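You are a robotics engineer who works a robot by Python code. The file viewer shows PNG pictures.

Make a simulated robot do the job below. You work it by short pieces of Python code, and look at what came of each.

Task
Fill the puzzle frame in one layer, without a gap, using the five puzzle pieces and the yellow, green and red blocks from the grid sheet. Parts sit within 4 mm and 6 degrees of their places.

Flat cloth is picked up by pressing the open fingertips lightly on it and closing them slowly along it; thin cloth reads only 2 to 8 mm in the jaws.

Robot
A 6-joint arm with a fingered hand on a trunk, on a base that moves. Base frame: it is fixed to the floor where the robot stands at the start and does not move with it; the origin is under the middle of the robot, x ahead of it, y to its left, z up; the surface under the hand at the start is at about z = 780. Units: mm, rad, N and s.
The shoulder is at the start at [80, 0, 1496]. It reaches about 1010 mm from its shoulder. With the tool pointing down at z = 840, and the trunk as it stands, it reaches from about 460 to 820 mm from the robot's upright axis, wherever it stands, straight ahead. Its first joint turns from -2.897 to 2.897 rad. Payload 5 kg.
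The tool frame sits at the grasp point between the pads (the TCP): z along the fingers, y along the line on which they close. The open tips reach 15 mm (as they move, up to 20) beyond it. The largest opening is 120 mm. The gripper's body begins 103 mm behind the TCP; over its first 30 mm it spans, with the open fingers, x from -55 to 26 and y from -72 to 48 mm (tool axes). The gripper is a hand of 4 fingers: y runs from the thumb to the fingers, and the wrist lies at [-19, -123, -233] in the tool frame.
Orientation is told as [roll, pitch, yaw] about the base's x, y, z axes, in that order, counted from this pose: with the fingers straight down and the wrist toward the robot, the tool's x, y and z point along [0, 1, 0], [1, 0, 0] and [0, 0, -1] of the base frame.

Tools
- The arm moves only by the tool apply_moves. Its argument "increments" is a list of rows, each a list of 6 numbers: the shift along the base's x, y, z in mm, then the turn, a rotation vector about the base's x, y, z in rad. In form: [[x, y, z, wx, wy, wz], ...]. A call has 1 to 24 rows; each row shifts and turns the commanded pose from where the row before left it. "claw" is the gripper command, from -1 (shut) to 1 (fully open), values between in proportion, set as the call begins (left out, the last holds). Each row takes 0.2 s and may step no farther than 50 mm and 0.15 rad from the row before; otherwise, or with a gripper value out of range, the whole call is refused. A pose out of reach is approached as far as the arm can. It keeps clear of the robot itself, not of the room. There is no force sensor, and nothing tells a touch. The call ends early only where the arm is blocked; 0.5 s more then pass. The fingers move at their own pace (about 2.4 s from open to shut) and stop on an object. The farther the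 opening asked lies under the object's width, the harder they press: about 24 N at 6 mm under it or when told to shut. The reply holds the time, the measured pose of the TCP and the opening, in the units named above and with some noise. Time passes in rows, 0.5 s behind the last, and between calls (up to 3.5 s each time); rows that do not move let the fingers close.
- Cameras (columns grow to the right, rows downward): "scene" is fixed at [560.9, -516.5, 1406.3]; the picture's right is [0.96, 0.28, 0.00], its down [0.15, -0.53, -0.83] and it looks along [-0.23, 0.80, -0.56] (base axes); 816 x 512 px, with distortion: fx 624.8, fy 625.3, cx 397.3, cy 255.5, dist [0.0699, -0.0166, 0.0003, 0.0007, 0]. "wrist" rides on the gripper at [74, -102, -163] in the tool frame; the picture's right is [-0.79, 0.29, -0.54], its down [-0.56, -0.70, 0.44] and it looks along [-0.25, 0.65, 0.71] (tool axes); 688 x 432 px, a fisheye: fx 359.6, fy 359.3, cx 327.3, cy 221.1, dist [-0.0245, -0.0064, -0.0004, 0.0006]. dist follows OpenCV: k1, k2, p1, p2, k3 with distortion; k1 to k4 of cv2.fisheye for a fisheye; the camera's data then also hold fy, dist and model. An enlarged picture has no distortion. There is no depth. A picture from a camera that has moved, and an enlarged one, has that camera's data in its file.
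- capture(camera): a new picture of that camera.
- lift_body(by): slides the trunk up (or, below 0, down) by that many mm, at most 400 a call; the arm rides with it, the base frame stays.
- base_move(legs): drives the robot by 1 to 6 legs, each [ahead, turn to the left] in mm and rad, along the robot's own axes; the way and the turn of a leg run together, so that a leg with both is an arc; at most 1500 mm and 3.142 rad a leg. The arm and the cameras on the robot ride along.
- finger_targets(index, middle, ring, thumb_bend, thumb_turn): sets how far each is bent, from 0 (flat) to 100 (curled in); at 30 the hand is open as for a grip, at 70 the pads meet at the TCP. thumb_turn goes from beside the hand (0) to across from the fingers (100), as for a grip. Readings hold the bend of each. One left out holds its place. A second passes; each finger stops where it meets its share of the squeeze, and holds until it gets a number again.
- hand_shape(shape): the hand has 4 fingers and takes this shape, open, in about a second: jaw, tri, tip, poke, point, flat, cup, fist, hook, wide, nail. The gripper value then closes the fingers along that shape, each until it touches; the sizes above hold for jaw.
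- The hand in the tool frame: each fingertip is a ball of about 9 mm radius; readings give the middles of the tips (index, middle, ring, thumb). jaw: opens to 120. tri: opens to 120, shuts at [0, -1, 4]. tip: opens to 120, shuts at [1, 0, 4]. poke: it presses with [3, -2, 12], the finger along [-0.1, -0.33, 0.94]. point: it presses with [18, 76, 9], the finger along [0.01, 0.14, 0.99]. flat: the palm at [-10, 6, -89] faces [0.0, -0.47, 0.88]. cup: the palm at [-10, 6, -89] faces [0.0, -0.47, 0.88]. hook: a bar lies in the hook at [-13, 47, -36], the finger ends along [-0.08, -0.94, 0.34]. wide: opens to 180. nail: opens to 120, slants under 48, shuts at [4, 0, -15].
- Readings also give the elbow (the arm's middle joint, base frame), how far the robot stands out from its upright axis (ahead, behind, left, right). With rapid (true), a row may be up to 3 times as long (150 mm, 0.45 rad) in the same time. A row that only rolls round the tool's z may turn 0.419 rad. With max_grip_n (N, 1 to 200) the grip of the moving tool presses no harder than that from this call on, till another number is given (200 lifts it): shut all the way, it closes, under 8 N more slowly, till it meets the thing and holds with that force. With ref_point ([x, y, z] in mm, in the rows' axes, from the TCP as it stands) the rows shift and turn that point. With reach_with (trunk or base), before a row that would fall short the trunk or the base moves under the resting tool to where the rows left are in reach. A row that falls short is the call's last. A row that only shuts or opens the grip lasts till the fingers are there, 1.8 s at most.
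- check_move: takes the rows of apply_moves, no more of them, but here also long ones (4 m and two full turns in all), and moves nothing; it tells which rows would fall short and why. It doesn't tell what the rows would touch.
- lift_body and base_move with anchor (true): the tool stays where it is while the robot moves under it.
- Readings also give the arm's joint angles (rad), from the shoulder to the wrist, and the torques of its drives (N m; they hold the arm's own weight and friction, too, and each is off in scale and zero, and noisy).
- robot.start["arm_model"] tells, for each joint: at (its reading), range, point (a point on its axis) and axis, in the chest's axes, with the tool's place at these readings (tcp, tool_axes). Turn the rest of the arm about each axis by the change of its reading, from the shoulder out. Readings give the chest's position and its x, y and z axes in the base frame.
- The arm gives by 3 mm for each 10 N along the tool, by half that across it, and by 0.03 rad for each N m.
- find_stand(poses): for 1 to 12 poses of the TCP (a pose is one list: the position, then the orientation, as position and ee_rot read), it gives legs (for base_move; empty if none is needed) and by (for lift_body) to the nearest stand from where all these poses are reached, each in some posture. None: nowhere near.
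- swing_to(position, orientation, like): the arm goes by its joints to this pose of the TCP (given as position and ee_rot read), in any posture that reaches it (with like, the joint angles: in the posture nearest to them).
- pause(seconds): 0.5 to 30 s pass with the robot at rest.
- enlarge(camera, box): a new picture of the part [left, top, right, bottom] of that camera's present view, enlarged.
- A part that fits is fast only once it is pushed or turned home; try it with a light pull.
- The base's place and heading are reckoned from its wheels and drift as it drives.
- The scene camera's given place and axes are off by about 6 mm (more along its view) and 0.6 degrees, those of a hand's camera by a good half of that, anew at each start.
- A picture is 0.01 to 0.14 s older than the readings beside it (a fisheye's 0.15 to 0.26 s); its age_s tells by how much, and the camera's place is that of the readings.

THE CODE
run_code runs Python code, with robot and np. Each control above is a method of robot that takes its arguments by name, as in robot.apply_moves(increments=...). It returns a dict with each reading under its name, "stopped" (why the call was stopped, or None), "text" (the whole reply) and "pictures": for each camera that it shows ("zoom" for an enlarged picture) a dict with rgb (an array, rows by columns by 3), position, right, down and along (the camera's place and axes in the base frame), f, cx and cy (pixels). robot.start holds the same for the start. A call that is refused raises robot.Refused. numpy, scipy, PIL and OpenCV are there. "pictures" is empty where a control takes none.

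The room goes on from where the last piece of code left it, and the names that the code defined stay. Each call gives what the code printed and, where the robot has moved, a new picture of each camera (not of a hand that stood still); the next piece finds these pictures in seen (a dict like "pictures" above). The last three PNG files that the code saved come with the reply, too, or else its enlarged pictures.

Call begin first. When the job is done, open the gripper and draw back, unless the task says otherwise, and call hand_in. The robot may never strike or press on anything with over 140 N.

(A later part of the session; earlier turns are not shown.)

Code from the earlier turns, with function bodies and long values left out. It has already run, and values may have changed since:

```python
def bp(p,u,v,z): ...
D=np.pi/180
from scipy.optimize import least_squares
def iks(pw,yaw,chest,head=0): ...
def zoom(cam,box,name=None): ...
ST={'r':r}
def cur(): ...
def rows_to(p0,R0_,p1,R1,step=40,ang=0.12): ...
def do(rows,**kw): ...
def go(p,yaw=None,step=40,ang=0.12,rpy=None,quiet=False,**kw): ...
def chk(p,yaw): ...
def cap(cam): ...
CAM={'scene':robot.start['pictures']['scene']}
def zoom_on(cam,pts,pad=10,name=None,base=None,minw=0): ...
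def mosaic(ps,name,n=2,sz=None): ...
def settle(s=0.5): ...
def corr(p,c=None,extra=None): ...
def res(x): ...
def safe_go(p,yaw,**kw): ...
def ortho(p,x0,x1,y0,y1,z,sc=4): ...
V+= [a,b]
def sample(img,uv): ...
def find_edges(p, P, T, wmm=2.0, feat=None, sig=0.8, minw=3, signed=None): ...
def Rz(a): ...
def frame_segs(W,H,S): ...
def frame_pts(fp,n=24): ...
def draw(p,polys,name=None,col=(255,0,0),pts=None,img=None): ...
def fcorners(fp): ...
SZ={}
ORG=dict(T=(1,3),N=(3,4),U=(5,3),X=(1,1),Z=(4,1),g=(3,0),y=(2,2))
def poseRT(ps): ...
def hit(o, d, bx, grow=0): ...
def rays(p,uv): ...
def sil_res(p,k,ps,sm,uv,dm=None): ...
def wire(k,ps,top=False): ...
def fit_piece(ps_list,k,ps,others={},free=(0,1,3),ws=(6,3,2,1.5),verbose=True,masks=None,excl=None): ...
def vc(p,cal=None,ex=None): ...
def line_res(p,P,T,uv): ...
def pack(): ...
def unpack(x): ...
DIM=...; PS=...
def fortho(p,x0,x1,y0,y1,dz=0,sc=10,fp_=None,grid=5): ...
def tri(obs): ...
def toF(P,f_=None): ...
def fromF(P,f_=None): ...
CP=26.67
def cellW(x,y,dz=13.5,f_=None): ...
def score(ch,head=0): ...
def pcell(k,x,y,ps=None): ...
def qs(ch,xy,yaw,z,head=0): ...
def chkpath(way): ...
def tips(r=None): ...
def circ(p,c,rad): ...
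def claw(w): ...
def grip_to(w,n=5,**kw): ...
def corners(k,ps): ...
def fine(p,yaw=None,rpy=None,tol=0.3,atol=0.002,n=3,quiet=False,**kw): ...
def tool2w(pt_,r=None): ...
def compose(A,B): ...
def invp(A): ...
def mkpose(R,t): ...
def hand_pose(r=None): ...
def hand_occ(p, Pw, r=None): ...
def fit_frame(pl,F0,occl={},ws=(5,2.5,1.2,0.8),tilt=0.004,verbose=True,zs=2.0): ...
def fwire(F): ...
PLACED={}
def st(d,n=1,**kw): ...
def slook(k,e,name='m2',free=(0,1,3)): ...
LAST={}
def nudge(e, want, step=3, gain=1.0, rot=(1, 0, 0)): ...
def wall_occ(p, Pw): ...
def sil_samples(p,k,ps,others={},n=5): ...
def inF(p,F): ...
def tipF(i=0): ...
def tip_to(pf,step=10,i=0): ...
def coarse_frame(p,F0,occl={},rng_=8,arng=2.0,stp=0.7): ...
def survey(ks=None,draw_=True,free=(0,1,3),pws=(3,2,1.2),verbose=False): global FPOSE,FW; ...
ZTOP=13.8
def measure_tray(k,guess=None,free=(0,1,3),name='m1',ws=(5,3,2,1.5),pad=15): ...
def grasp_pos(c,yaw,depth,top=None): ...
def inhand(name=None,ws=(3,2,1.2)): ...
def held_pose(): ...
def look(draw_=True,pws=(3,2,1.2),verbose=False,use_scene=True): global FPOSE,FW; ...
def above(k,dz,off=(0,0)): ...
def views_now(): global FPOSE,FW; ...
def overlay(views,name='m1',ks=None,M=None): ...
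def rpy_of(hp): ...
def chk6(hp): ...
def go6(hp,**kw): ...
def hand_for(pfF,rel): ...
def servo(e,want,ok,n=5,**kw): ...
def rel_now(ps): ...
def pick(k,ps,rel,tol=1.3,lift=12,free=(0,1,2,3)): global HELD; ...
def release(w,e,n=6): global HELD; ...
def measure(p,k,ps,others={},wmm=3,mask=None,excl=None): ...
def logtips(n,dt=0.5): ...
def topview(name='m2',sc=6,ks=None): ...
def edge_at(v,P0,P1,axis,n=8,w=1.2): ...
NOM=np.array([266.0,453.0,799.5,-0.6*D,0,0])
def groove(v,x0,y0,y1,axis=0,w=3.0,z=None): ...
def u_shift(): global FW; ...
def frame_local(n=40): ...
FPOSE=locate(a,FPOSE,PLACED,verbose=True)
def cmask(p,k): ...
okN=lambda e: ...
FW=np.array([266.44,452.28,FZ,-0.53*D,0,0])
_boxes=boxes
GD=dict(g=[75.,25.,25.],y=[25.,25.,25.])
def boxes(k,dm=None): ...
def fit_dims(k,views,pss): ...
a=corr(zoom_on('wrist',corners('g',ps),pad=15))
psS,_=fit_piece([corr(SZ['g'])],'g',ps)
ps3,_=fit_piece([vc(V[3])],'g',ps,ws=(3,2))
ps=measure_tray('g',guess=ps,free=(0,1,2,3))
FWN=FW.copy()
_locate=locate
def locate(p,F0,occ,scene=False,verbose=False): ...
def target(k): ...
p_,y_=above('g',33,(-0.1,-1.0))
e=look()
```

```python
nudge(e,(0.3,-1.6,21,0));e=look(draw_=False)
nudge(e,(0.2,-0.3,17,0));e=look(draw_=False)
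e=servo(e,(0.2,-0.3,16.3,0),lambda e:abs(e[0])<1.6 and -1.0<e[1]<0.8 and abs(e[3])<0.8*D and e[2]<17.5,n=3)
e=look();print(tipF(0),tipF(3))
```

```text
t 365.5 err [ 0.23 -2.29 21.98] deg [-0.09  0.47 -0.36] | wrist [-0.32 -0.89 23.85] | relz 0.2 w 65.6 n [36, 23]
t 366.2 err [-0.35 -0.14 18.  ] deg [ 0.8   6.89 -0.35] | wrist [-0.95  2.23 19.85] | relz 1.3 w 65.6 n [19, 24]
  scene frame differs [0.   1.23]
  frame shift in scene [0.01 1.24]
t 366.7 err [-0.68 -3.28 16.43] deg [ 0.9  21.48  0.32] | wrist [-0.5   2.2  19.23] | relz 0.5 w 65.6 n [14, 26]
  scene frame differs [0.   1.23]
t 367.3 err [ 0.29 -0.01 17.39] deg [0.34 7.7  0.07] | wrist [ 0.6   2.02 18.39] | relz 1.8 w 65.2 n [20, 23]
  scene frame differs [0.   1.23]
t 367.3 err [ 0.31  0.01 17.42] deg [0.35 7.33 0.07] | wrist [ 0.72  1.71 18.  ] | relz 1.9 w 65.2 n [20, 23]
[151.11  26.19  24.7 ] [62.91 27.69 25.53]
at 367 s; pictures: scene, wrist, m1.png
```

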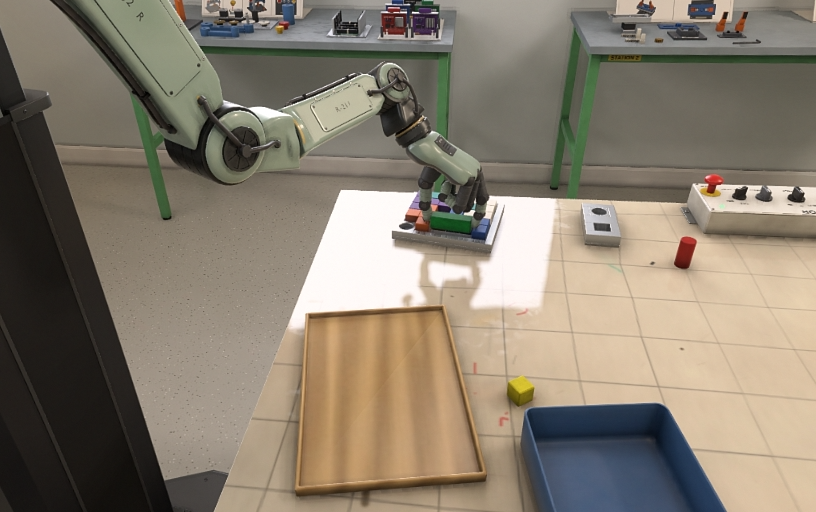

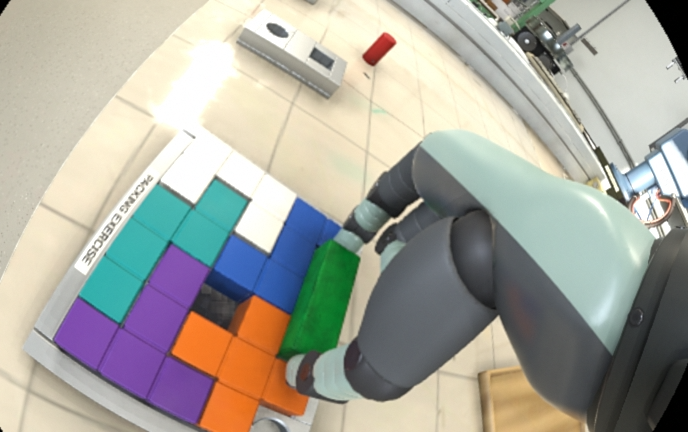

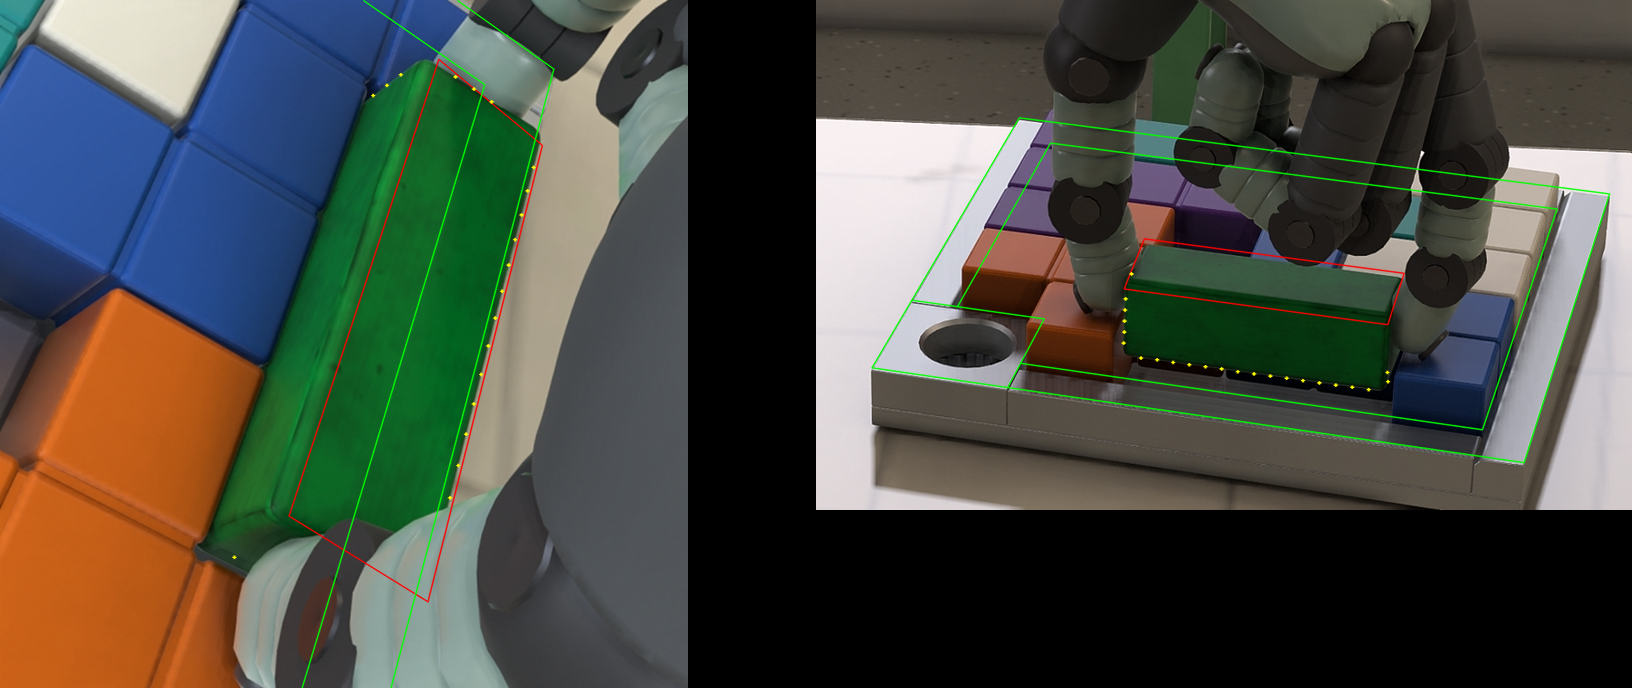

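```python
do([[0,-0.8,-1.0,0,0,0]])
grip_to(96,n=6)
PLACED['g']=target('g')+[0,0,0,0,0,0];HELD=None
a=zoom_on('wrist',corners('g',compose(FPOSE,PLACED['g'])),pad=20)
c=zoom_on('scene',corners('g',compose(FW,PLACED['g'])),pad=25)
mosaic([a,c],'m1')
```

```text
w 95.1 tips [0.0, 56.7, 3.9] [-0.1, -60.5, 3.2]
at 370 s; pictures: scene, wrist, m1.png
```

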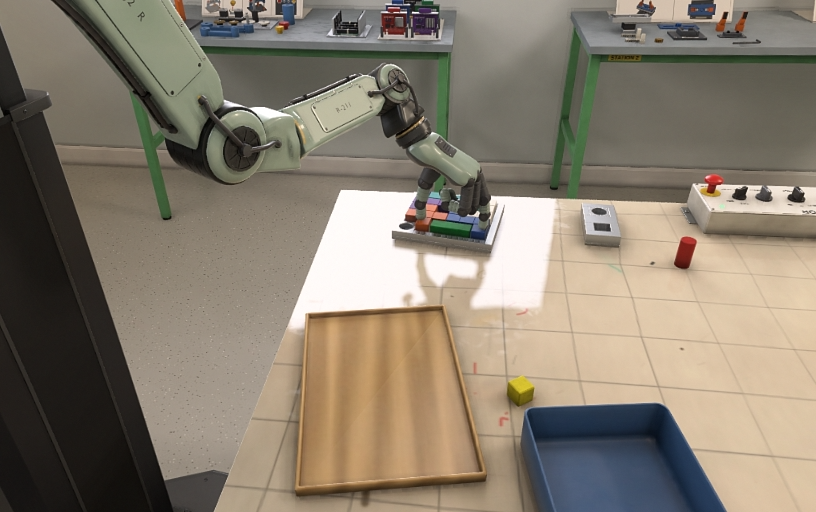

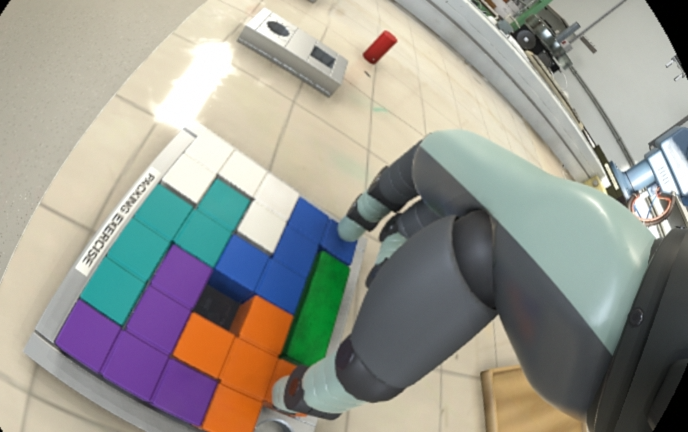

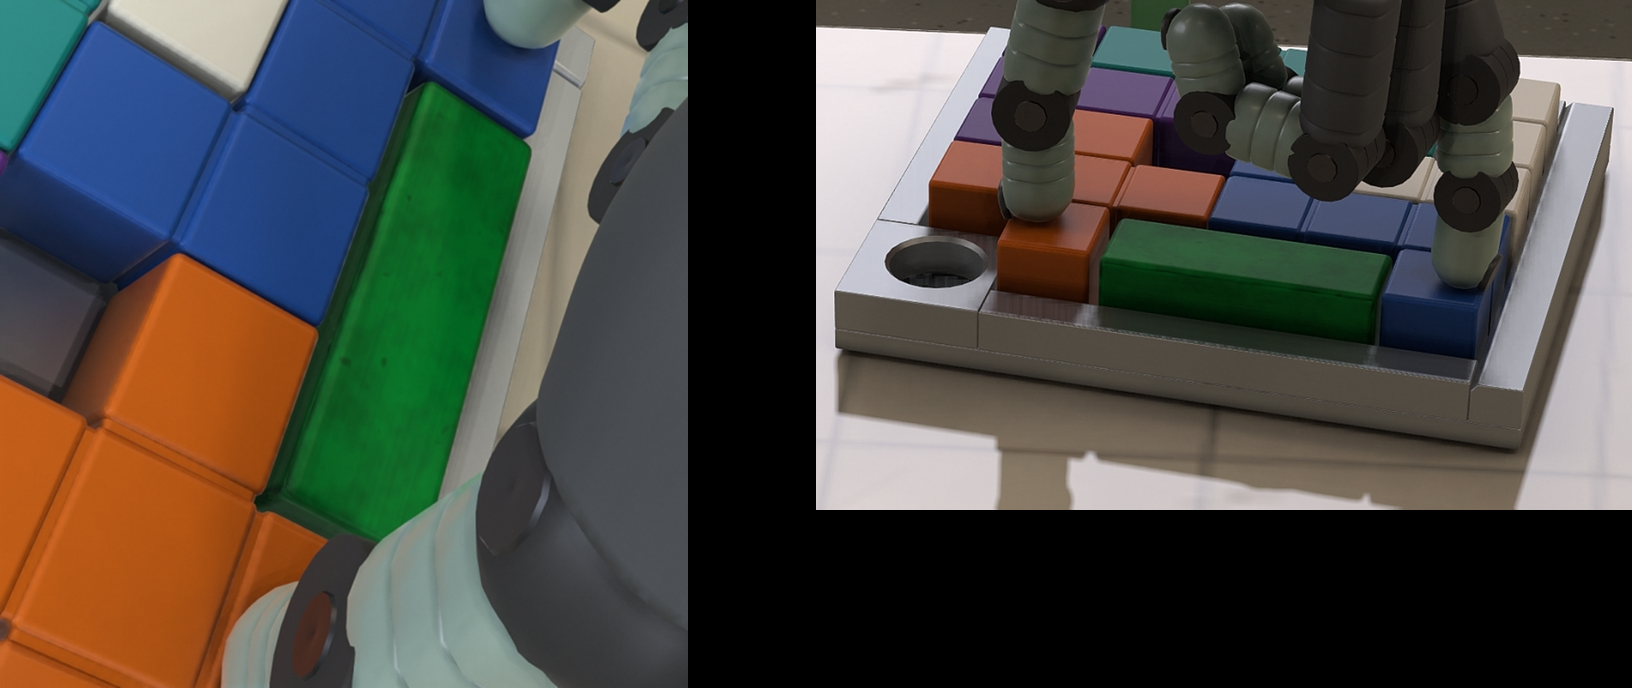

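```python
go(cur()[0]+[0,0,25],step=8);safe_go((462,505,888),22);settle()
topview('m2')
sc=corr(CAM['scene'])
for z in (820,840,860): print(z,bp(sc,530,408,z),bp(sc,660,404,z))
print('bin base',bp(sc,521,445,781))
grip_to(42,n=6,max_grip_n=7)
GD['y']=[24.5]*3
safe_go((530,200,870),45.2);safe_go((*PS['y'][:2],845),45.2);settle()
ps=measure_tray('y',guess=PS['y']+[0,0,1,0],free=(0,1,3),pad=25)
a=corr(zoom_on('wrist',corners('y',ps),pad=25))
psS,_=fit_piece([corr(SZ['y'])],'y',ps)
x=fit_dims('y',[a,corr(SZ['y'])],[ps,psS])
```

```text
at [376.6, 483.1, 847.8] [-0.021, -0.006, -0.04] w 93.7 q [-1.189, 0.326, 0.0, 1.353, -0.618, -1.468, 1.218] chest z 1456.5
at [462.7, 503.3, 888.9] [-0.004, -0.001, 0.383] w 93.8 q [-0.983, 0.384, 0.0, 1.384, -0.37, -1.236, 0.627] chest z 1456.5
820 [560.92  56.36 820.  ] [712.27 107.35 820.  ]
840 [560.82  36.83 840.  ] [706.96  86.07 840.  ]
860 [560.71  17.3  860.  ] [701.66  64.79 860.  ]
bin base [556.51  30.64 781.  ]
w 41.5 tips [-0.6, 30.3, 6.2] [-0.4, -32.2, 3.0]
at [528.9, 200.4, 867.8] [0.001, -0.004, 0.791] w 41.3 q [-0.243, 0.075, 0.0, 1.752, 0.34, -1.271, -0.559] chest z 1456.5
at [544.5, 111.2, 847.2] [0.004, 0.005, 0.792] w 41.3 q [-0.024, 0.082, 0.0, 1.679, 0.449, -1.3, -0.787] chest z 1456.5
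y [545.38 111.09 804.8 ] ang [44.18] n [25] med 0.11 inl 0.64
y [545.94 109.26 804.8 ] ang [44.9] n [30] med 0.25 inl 0.58
[ 75.    25.46   1.71 545.6  110.46 805.04   0.78  -0.18   0.04   0.12   0.18  -0.04  -0.12] 0.027559404272756938
at 380 s; pictures: scene, wrist, m2.png, m1.png
```

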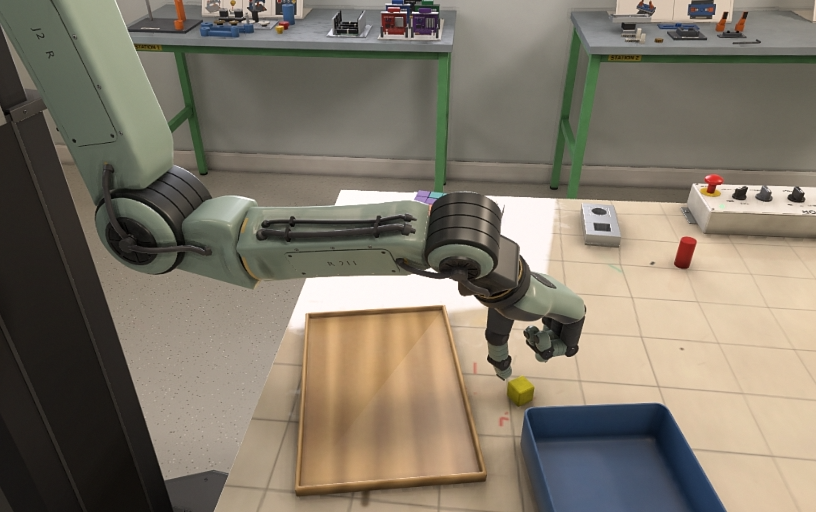

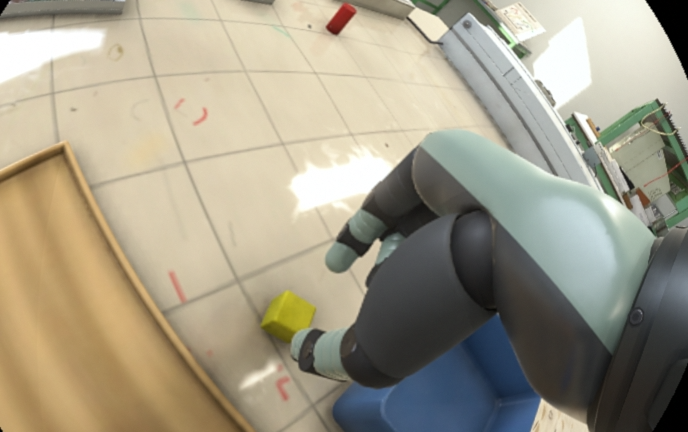

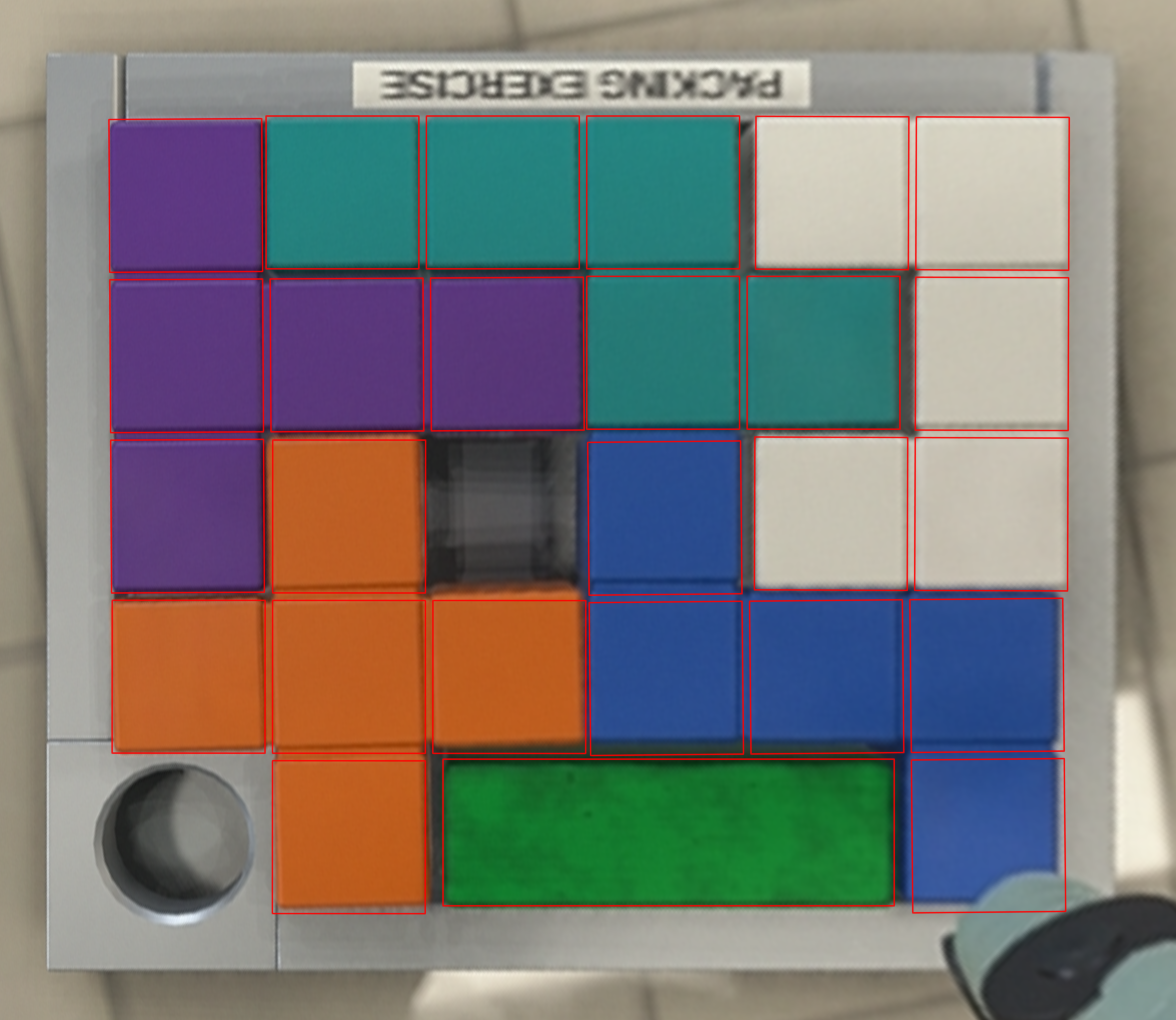

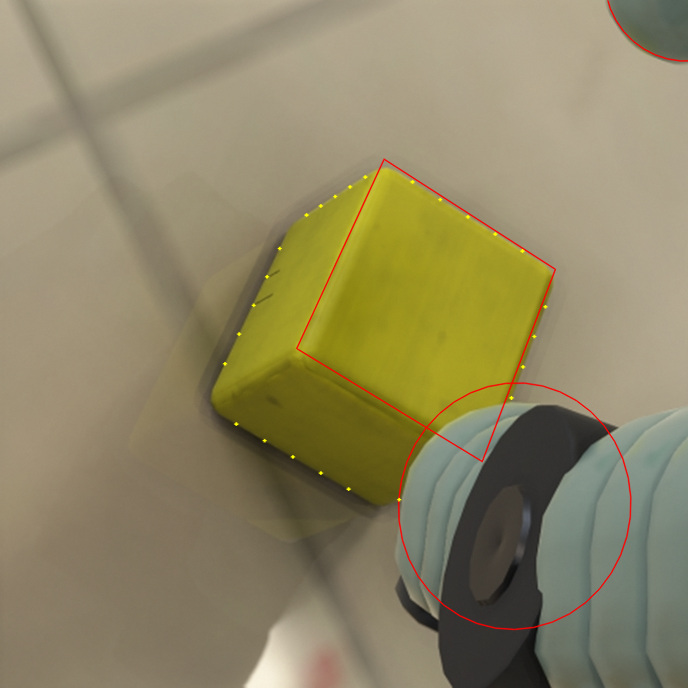

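```python
GD['y']=[25.2]*3;PS['y']=np.array([545.5,110.6,805,44.6*D])
PLACED['X']=target('X')+[-0.2,0.5,0,0.7*D,0,0];PLACED['Z']=target('Z')+[-0.9,0.8,0,0.3*D,0,0]
safe_go((500,300,880),20)
grip_to(118,n=8,max_grip_n=200)
hx,hy=14+2.5*CP-0.4,14+2.5*CP
R,t=poseRT(NOM);safe_go(R@np.array([hx-66,hy,50])+t,-0.6);settle()
def relocate():
    global FPOSE
    a=corr(zoom_on('wrist',np.concatenate(fwire(NOM)),pad=8));FPOSE=locate(a,FPOSE,PLACED,verbose=True);return a
relocate();tip_to((hx-0.5,hy,27),8);a=relocate();print(tipF(0))
def gro():
    c=corr(zoom('scene',[380,175,515,259])|{'cam':'scene'});F=locate(c,FW,PLACED,scene=True);v=inF(c,F)
    zx=groove(v,14+5*CP,14+CP+4,14+2*CP-6)+0.95
    xy=groove(v,14+CP,14+CP+5,14+2*CP-5,axis=1);zy=groove(v,14+CP,14+5*CP+5,14+6*CP-5,axis=1)
    print('Z x %.2f | X y(raw) %.2f Z y(raw) %.2f'%(zx,xy,zy),'frame',(F-FWN)[:2]);return zx,xy,(F-FWN)[:2],c
g0=gro()
b=zoom_on('wrist',[poseRT(FPOSE)[0]@np.array([hx,hy,14])+FPOSE[:3]],pad=50)
mosaic([b,g0[3]],'m1')
```

```text
at [500.1, 300.5, 880.7] [-0.003, -0.008, 0.351] w 41.3 q [-0.628, 0.079, 0.0, 1.777, -0.18, -1.227, 0.281] chest z 1456.5
w 113.9 tips [0.5, 67.0, 4.4] [0.5, -69.3, 2.4]
at [281.8, 531.9, 849.5] [-0.005, 0.002, -0.011] w 113.8 q [-1.384, 0.368, 0.0, 1.292, -0.634, -1.539, 1.374] chest z 1456.9
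  locate wrist [ 0  2 18 18  0  1 12 11] [266.52 453.48 801.13] [-0.61 -0.04  0.08]
tip [79.66 81.53 25.41] [0.5, 67.0, 4.4]
  locate wrist [ 0  3 20 19  0  0 12 11] [265.23 453.61 799.53] [-0.67 -0.35  0.39]
[80.73 81.35 27.89]
Z x -0.65 | X y(raw) 1.20 Z y(raw) 1.40 frame [-0.01  0.1 ]
at 388 s; pictures: scene, wrist, m1.png
```

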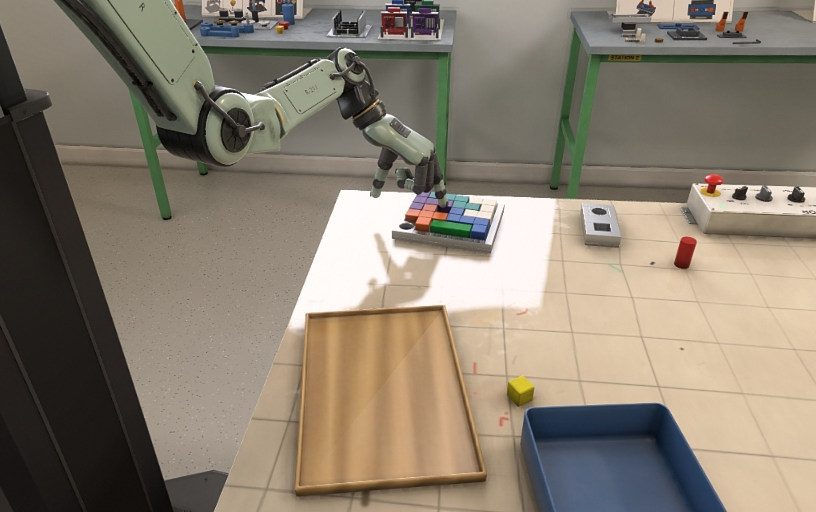

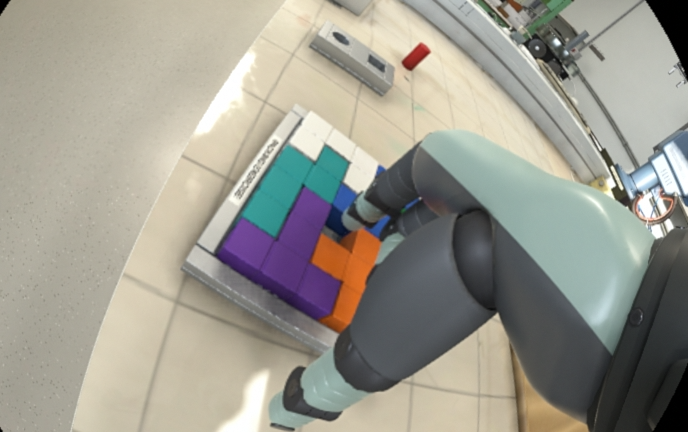

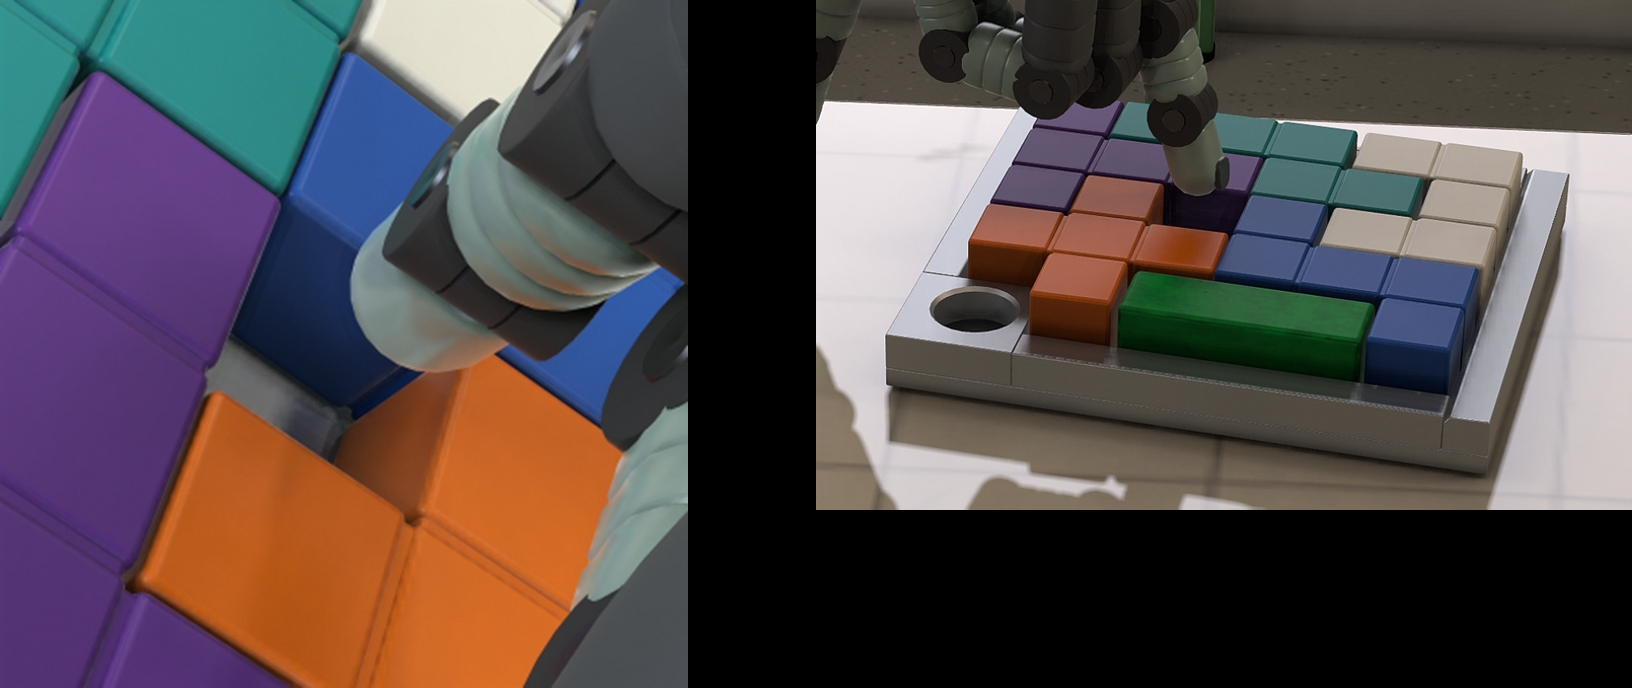

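```python
tip_to((hx-0.3,hy,9.5),4);g0=gro();p_in=cur()[0].copy()
for i in range(7):
    do([[1.2,0,0,0,0,0]]);print(cur()[0]-p_in,ST['r']['fingertips'][0],end=' ');g1=gro()
    if g1[0]>0.35 or abs(g1[2][0])>0.3: break
go(p_in+[0.8,0,0],step=2)
for i in range(7):
    do([[0,-1.2,0,0,0,0]]);print(cur()[0]-p_in,ST['r']['fingertips'][0],end=' ');g2=gro()
    if g2[1]<g0[1]-0.9 or abs(g2[2][1]-g1[2][1])>0.5: break
go(p_in+[0.8,-0.5,0],step=2);go(cur()[0]+[0,0,22],step=5);g3=gro()
safe_go((430,510,880),10);safe_go((462,505,888),22);settle()
survey(ks=['X','Z','T'],draw_=False,pws=(2,1.2));topview('m2')
```

```text
tip [78.87 80.13 10.07] [0.5, 67.0, 4.4]
Z x -0.65 | X y(raw) 1.20 Z y(raw) 1.30 frame [-0.01  0.12]
[ 0.1  0.6 -0.9] [0.5, 67.0, 4.4] Z x -0.65 | X y(raw) 1.20 Z y(raw) 1.30 frame [-0.01  0.12]
[3.9 1.1 0.5] [0.5, 67.0, 4.4] Z x -0.65 | X y(raw) 1.20 Z y(raw) 1.30 frame [-0.    0.12]
[2.9 0.9 0.3] [0.5, 67.0, 4.4] Z x -0.65 | X y(raw) 1.20 Z y(raw) 1.30 frame [-0.    0.13]
[4.  1.  0.1] [0.5, 67.0, 4.4] Z x -0.65 | X y(raw) 1.20 Z y(raw) 1.30 frame [-0.    0.12]
[7.3 0.  0.6] [0.5, 67.0, 4.4] Z x -0.65 | X y(raw) 1.20 Z y(raw) 1.30 frame [-0.    0.12]
[ 7.9  0.9 -0.6] [0.5, 67.0, 4.4] Z x -0.65 | X y(raw) 1.20 Z y(raw) 1.30 frame [-0.    0.13]
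[ 8.7 -0.6  0.2] [0.5, 67.0, 4.4] Z x 0.25 | X y(raw) 1.30 Z y(raw) 0.80 frame [-0.   0.1]
at [277.7, 534.6, 813.1] [-0.003, 0.002, -0.009] w 113.8 q [-1.389, 0.382, 0.0, 1.166, -0.639, -1.452, 1.443] chest z 1456.0
[ 0.6  1.3 -0.5] [0.5, 67.0, 4.4] Z x 0.35 | X y(raw) 1.20 Z y(raw) 0.70 frame [-0.01  0.11]
[ 0.3 -1.6  1.6] [0.5, 67.0, 4.4] Z x 0.35 | X y(raw) 1.20 Z y(raw) 0.70 frame [-0.01  0.12]
[-0.1 -2.9  1.4] [0.5, 67.0, 4.4] Z x 0.35 | X y(raw) 1.30 Z y(raw) 0.70 frame [-0.01  0.1 ]
[ 0.7 -4.5  0. ] [0.5, 67.0, 4.4] Z x 0.35 | X y(raw) 1.20 Z y(raw) 0.70 frame [-0.01  0.11]
[ 0.3 -3.8  0.7] [0.5, 67.0, 4.4] Z x 0.35 | X y(raw) 1.20 Z y(raw) 0.70 frame [-0.01  0.11]
[ 1.1 -5.7  0.5] [0.5, 67.0, 4.4] Z x 0.35 | X y(raw) 0.80 Z y(raw) 0.70 frame [-0.01  0.1 ]
[ 0.5 -5.9 -0.5] [0.5, 67.0, 4.4] Z x 0.35 | X y(raw) 0.40 Z y(raw) 0.70 frame [-0.01  0.1 ]
at [279.8, 534.1, 814.2] [-0.002, 0.0, -0.01] w 112.3 q [-1.388, 0.374, 0.0, 1.18, -0.637, -1.456, 1.438] chest z 1456.0
at [278.0, 531.9, 835.9] [-0.002, 0.0, -0.01] w 112.3 q [-1.388, 0.367, 0.0, 1.257, -0.634, -1.511, 1.398] chest z 1456.0
Z x 0.35 | X y(raw) 0.50 Z y(raw) 0.80 frame [-0.02  0.09]
at [431.2, 509.2, 881.1] [-0.002, 0.007, 0.174] w 112.0 q [-1.073, 0.398, 0.0, 1.34, -0.499, -1.337, 0.915] chest z 1456.7
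at [462.3, 505.7, 887.2] [0.003, 0.001, 0.384] w 112.0 q [-0.983, 0.386, 0.0, 1.374, -0.368, -1.223, 0.628] chest z 1456.6
  X err [ 0.19 -0.63  0.  ] deg [-0.52  0.    0.  ] n [55, 31]
  Z err [0.57 0.78 0.  ] deg [-1.09  0.    0.  ] n [33, 24]
  T err [-0.25 -0.17  0.  ] deg [0.54 0.   0.  ] n [43, 29]
  frame in scene: shift [ 0.02 -1.14] deg -0.01
at 403 s; pictures: scene, wrist, m2.png
```

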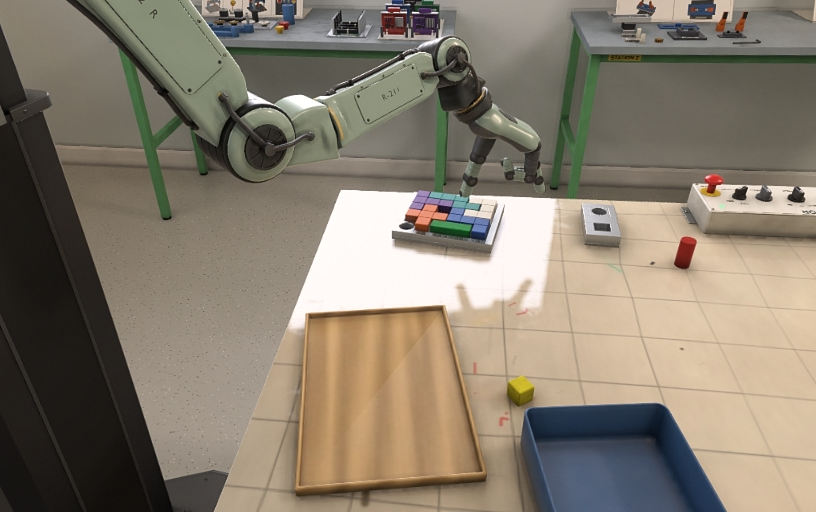

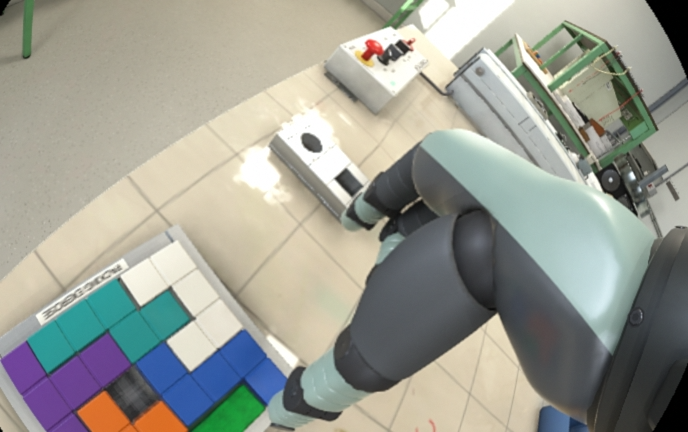

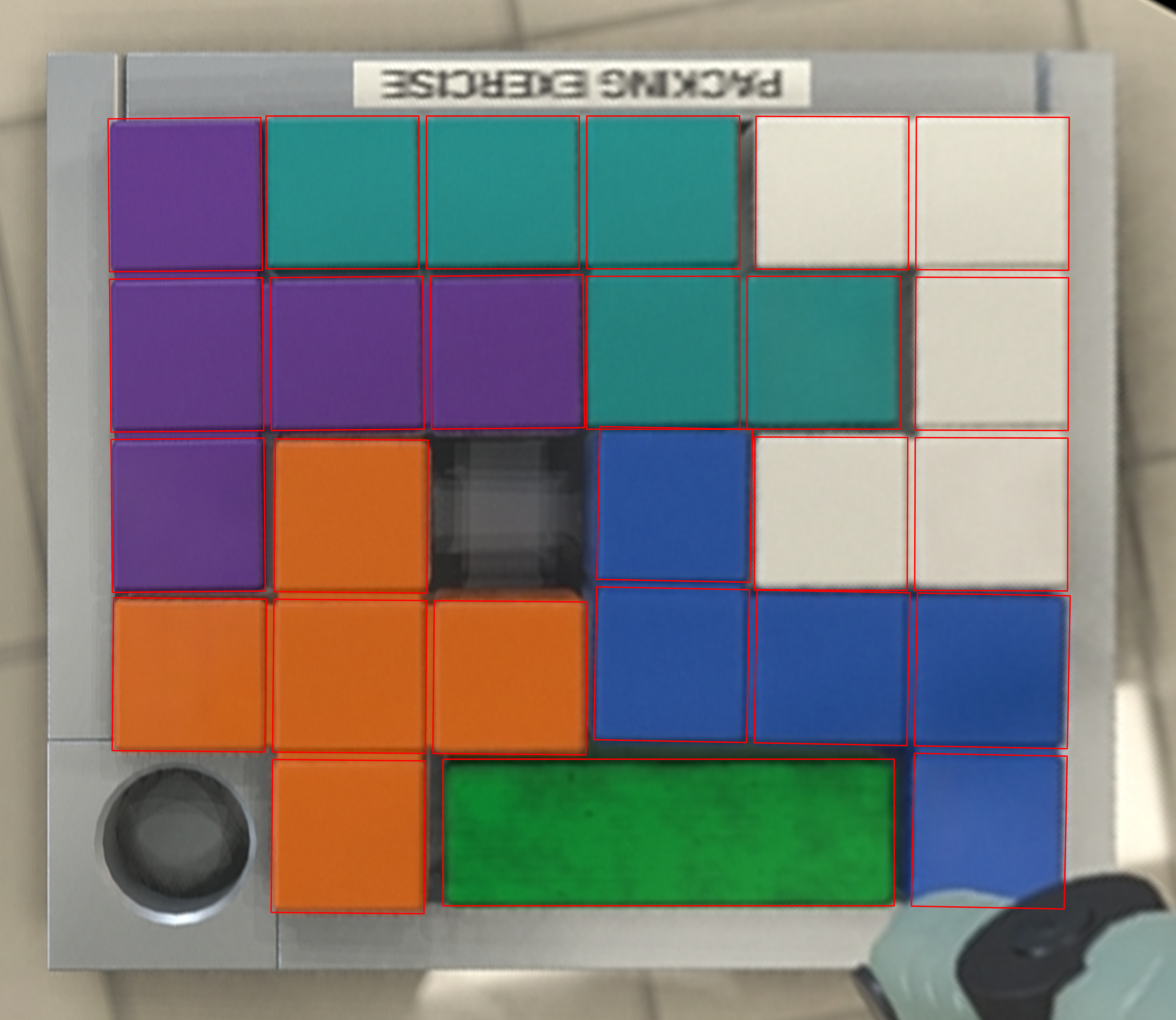

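```python
TILTW=[0.0]
def fit_piece(ps_list,k,ps,others={},free=(0,1,3),ws=(6,3,2,1.5),verbose=True,masks=None,excl=None):
    ps=np.array(ps,float);free=list(free)
    for w in ws:
        M=[measure(p,k,ps,others,w) for p in ps_list]
        def f(x):
            q=ps.copy();q[free]=x
            return np.concatenate([sil_res(p,k,q,*m) for p,m in zip(ps_list,M)]+[(x-ps[free])*np.array([.02,.02,.02,.5,.5,.5])[free],q[4:]*TILTW[0]])
        s_=least_squares(f,ps[free],loss='cauchy',f_scale=max(0.25,w/6),x_scale=np.array([1,1,1,.02,.02,.02])[free]);ps[free]=s_.x
    if verbose: print(k,ps[:3],'ang',np.degrees(ps[3:]),'n',[len(m[0]) for m in M],'med',np.median(np.abs(s_.fun)).round(2),'inl',(np.abs(s_.fun)<0.5).mean().round(2))
    return ps,M
TILTW[0]=4.0
grip_to(42,n=8,max_grip_n=8)
safe_go((530,200,870),44.6);safe_go((*PS['y'][:2],845),44.6);settle()
ps=measure_tray('y',free=(0,1,3),pad=25)
_mt=measure_tray
def measure_tray(k,**kw):
    kw.setdefault('pad',25 if k=='y' else 15);return _mt(k,**kw)
pick('y',ps,[-0.6,-0.3,3.0,0],tol=1.4,lift=10,free=(0,1,3))
```

```text
w 44.1 tips [0.7, 29.4, 4.6] [0.2, -31.1, 3.1]
at [529.1, 200.3, 870.3] [0.004, 0.0, 0.781] w 44.2 q [-0.244, 0.075, 0.0, 1.758, 0.33, -1.276, -0.541] chest z 1456.4
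at [545.2, 111.3, 844.0] [0.0, 0.003, 0.779] w 44.2 q [-0.026, 0.079, 0.0, 1.674, 0.443, -1.283, -0.78] chest z 1456.9
y [545.37 109.51 805.  ] ang [44.71] n [25] med 0.07 inl 1.0
y [543.05 110.17 805.  ] ang [44.69] n [26] med 0.03 inl 0.97
y [546.18 110.03 805.  ] ang [45.16] n [30] med 0.11 inl 1.0
  rel [ 1.29 -1.64  2.62] 0.469158352407757
y [546.61 111.54 805.  ] ang [45.46] n [30] med 0.05 inl 1.0
  rel [1.31 1.27 2.91] 0.2509401647260346
y [546.3  110.14 805.  ] ang [46.34] n [28] med 0.1 inl 0.97
  rel [-2.23 -1.08  3.11] 1.0721656754681015
width: 21.2; fingertips: [[1.8, 20.7, 4.2], [-11.4, -2.8, -68.7], [-33.1, -5.4, -77.3], [-0.6, -20.1, 3.2]]
t 417.4 rel [-1.53  0.43  5.57] [ 0.89 -0.15 -0.1 ] n 20 w 21.2 [1.8, 20.7, 4.2] [-0.6, -20.1, 3.2]
t 418.3 rel [-0.68  0.38  3.72] [ 0.57 -0.03  0.39] n 20 w 21.2 [1.8, 20.7, 4.2] [-0.6, -20.1, 3.2]
t 420.3 rel [-0.54  0.27  3.43] [0.52 0.   0.45] n 20 w 21.8 [1.8, 20.7, 4.2] [0.9, -19.6, 3.0]
at 420 s; pictures: scene, wrist, m1.png, m2.png
```

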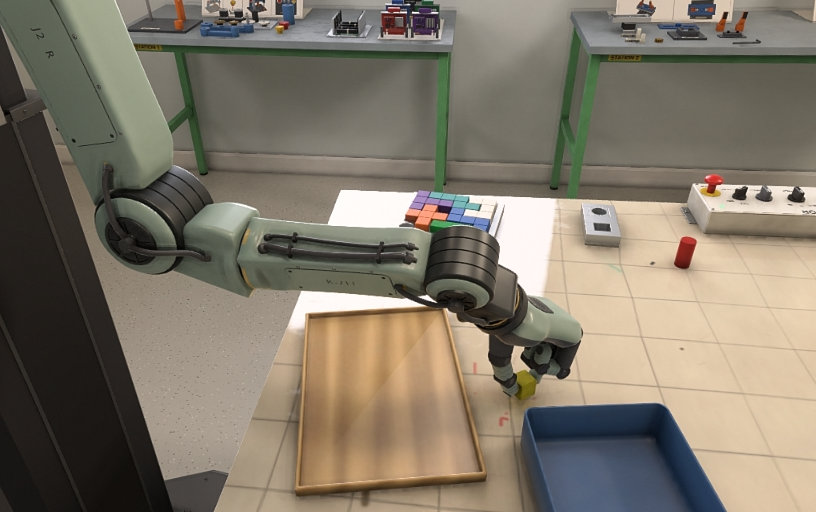

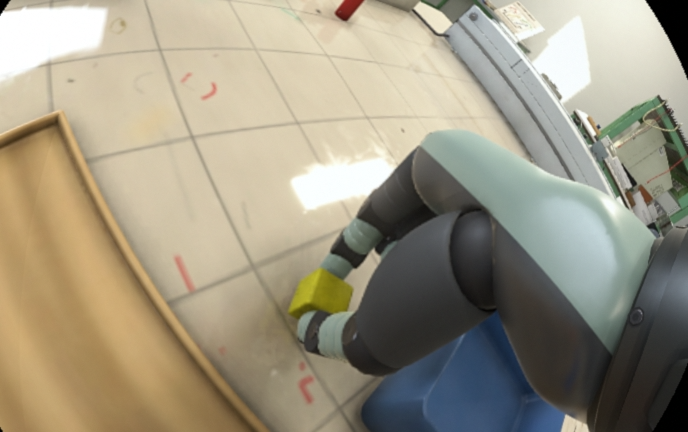

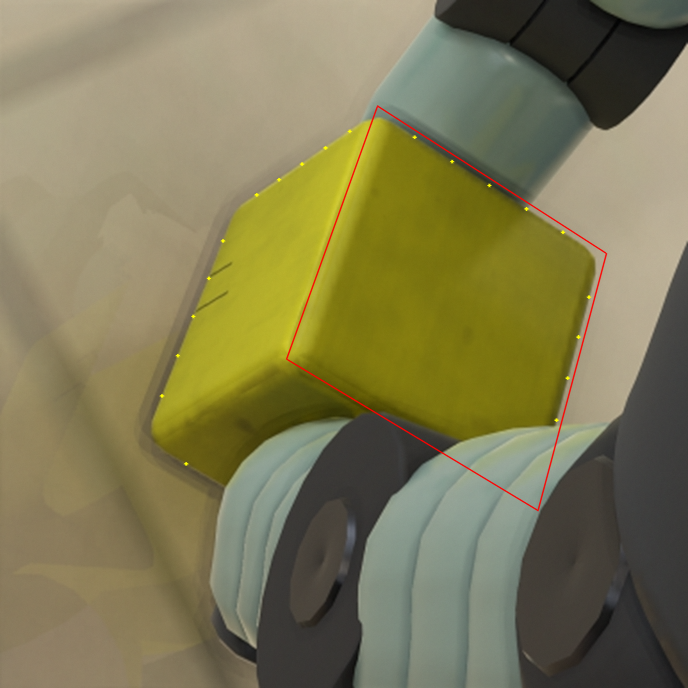

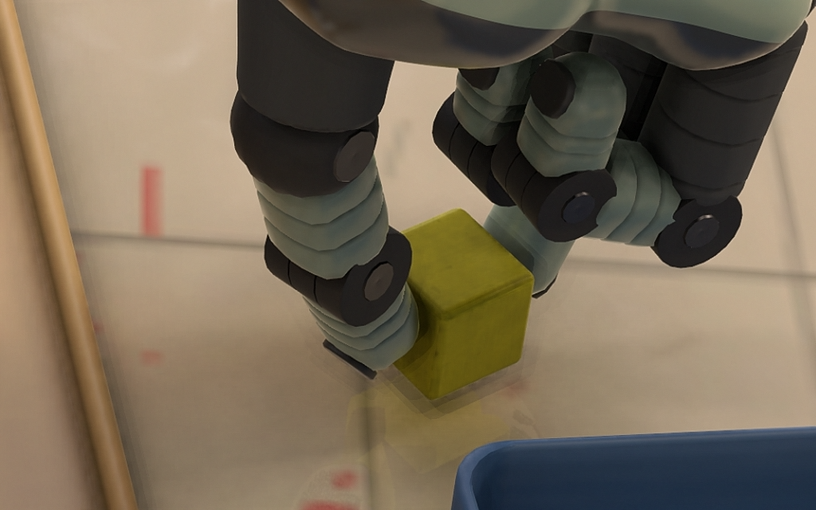

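```python
def target(k): return np.array([14+CP*(ORG[k][0]+.5),14+CP*(ORG[k][1]+.5),ZTOP-dict(g=1.05,y=0.3).get(k,0),0,0,0])
safe_go(cur()[0]*[1,1,0]+[0,0,835],44.6,step=12)
safe_go((400,400,850),0,step=25,ang=0.1)
p_,y_=above('y',35,(0.9,-0.4))
safe_go(p_+[0,0,3],y_,step=20);settle()
e=look(verbose=True,pws=(4,2.5,1.5,1.0))
nudge(e,(0.9,-0.4,29,0));e=look()
```

```text
at [546.6, 112.8, 834.5] [0.004, 0.001, 0.778] w 22.2 q [-0.028, 0.08, 0.0, 1.642, 0.45, -1.253, -0.791] chest z 1456.9
at [399.9, 399.5, 849.4] [-0.007, -0.002, 0.001] w 21.8 q [-1.058, 0.141, 0.0, 1.613, -0.562, -1.424, 1.042] chest z 1456.9
at [349.1, 532.9, 846.7] [0.006, -0.003, -0.014] w 21.8 q [-1.26, 0.408, 0.0, 1.225, -0.62, -1.442, 1.299] chest z 1457.7
  locate wrist [10  3 19 31  5  0 12 13] [266.69 452.94 799.15] [-0.61  0.79  0.25]
y [81.69 81.58 52.38] ang [-0.69 -0.24  0.66] n [20] med 0.01 inl 1.0
frame [266.46 453.47 800.26] [-0.53 -0.   -0.  ] n [array([30, 40,  0, 40,  0,  0])] med 0.02 inl 0.99
  frame shift in scene [-0.    1.11]
y [82.85 80.37 50.69] ang [-1.8   1.67  2.45] n [20, 12] med 0.12 inl 0.95
t 426.7 err [ 2.17 -0.31 37.19] deg [-1.8   1.67  2.45] | wrist [ 1.02  0.9  38.88] | relz 4.1 w 21.8 n [20, 12]
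  scene frame differs [0.01 1.23]
t 427.6 err [ 0.88 -0.82 29.48] deg [0.21 1.38 4.48] | wrist [-0.72  0.07 30.98] | relz 0.8 w 21.8 n [20, 11]
at 428 s; pictures: scene, wrist, m1.png
```

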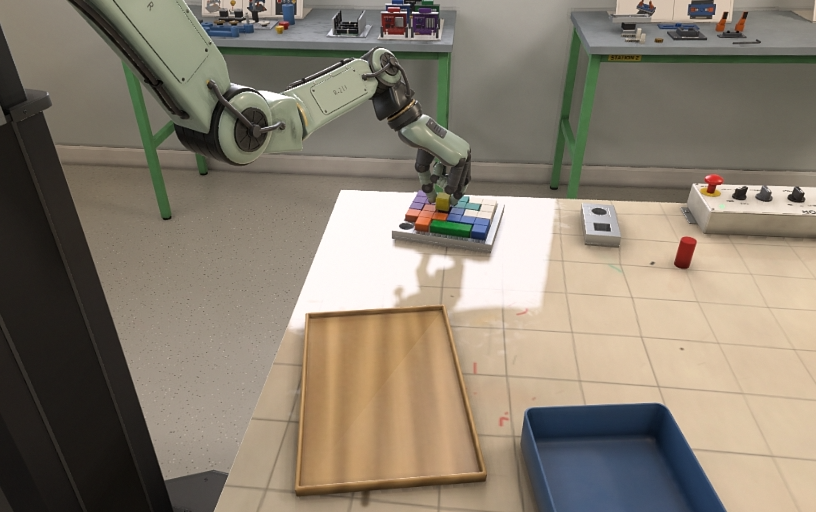

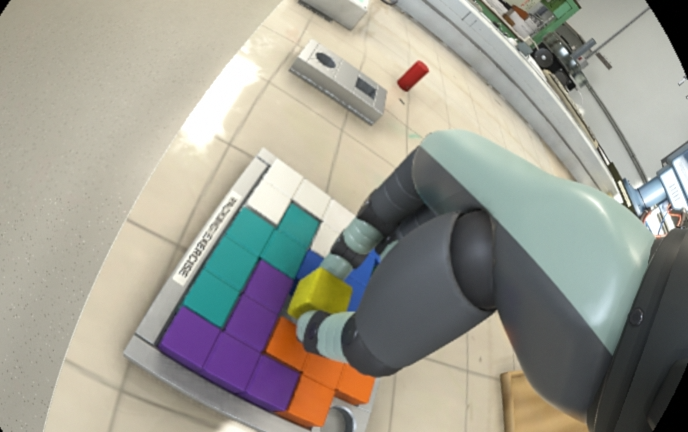

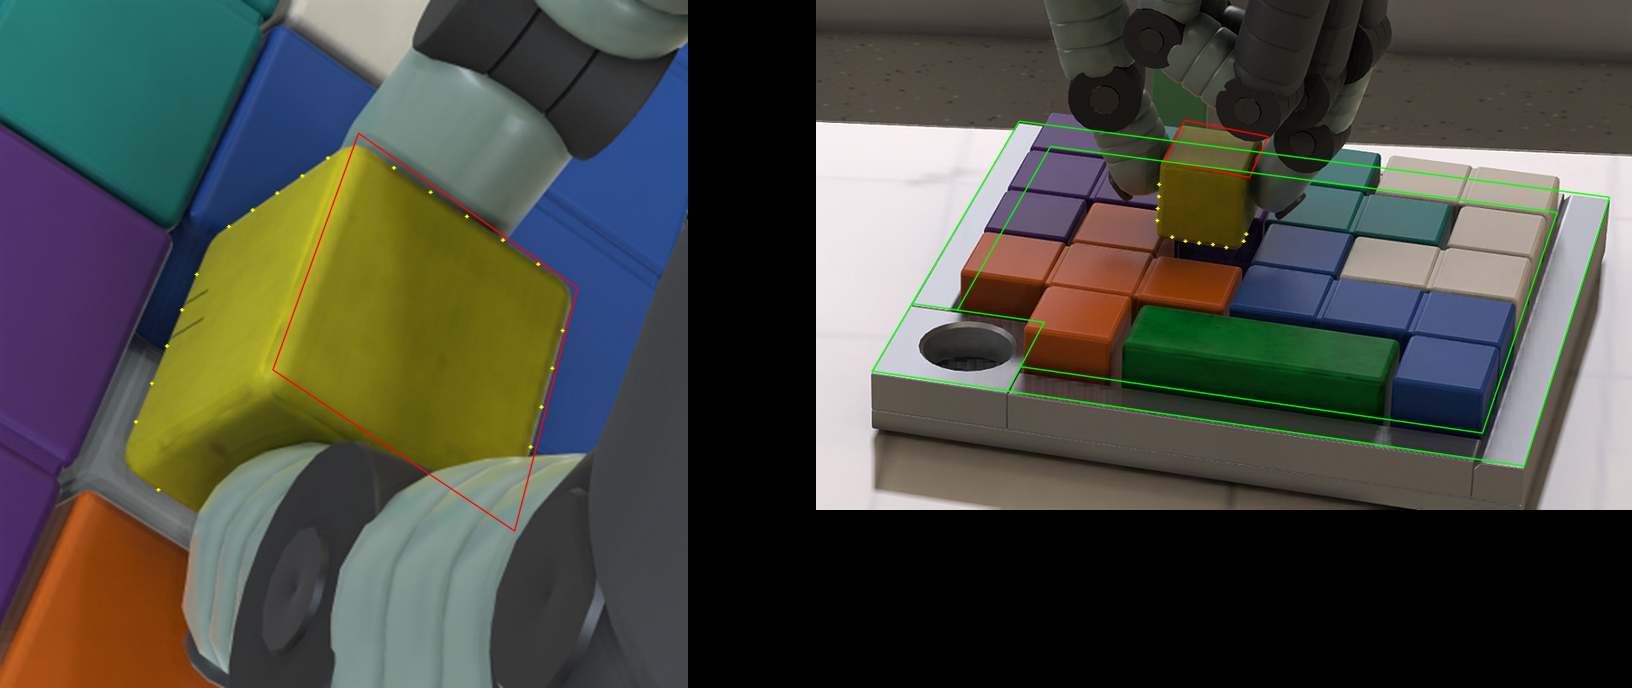

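```python
def locate(p,F0,occ,scene=False,verbose=False):
    return FWN.copy() if scene else _locate(p,F0,occ,False,verbose)
TILTW[0]=25.0
e=look(verbose=True)
pf=LAST['pf']
c=inF(corr(zoom_on('scene',corners('y',compose(FWN,pf)),pad=25)),FWN)
im=draw(c,wire('y',pf));draw(c,sum([wire(k,PLACED[k],True) for k in 'XZT'],[]),'m2',img=im,col=(0,255,0));
```

```text
locate wrist [11 12 20 30  5  0 12 12] [264.8  453.42 797.2 ] [-0.91  0.25 -0.06]
y [79.61 80.85 44.83] ang [1.26 0.02 0.12] n [20] med 0.02 inl 1.0
  frame shift in scene [-0.01 -1.23]
y [80.55 80.26 43.63] ang [0.26 0.54 1.6 ] n [21, 13] med 0.14 inl 0.95
t 427.6 err [-0.13 -0.41 30.13] deg [0.26 0.54 1.6 ] | wrist [-1.06  0.17 31.33] | relz 1.4 w 21.8 n [21, 13]
at 428 s; pictures: m1.png, m2.png
```

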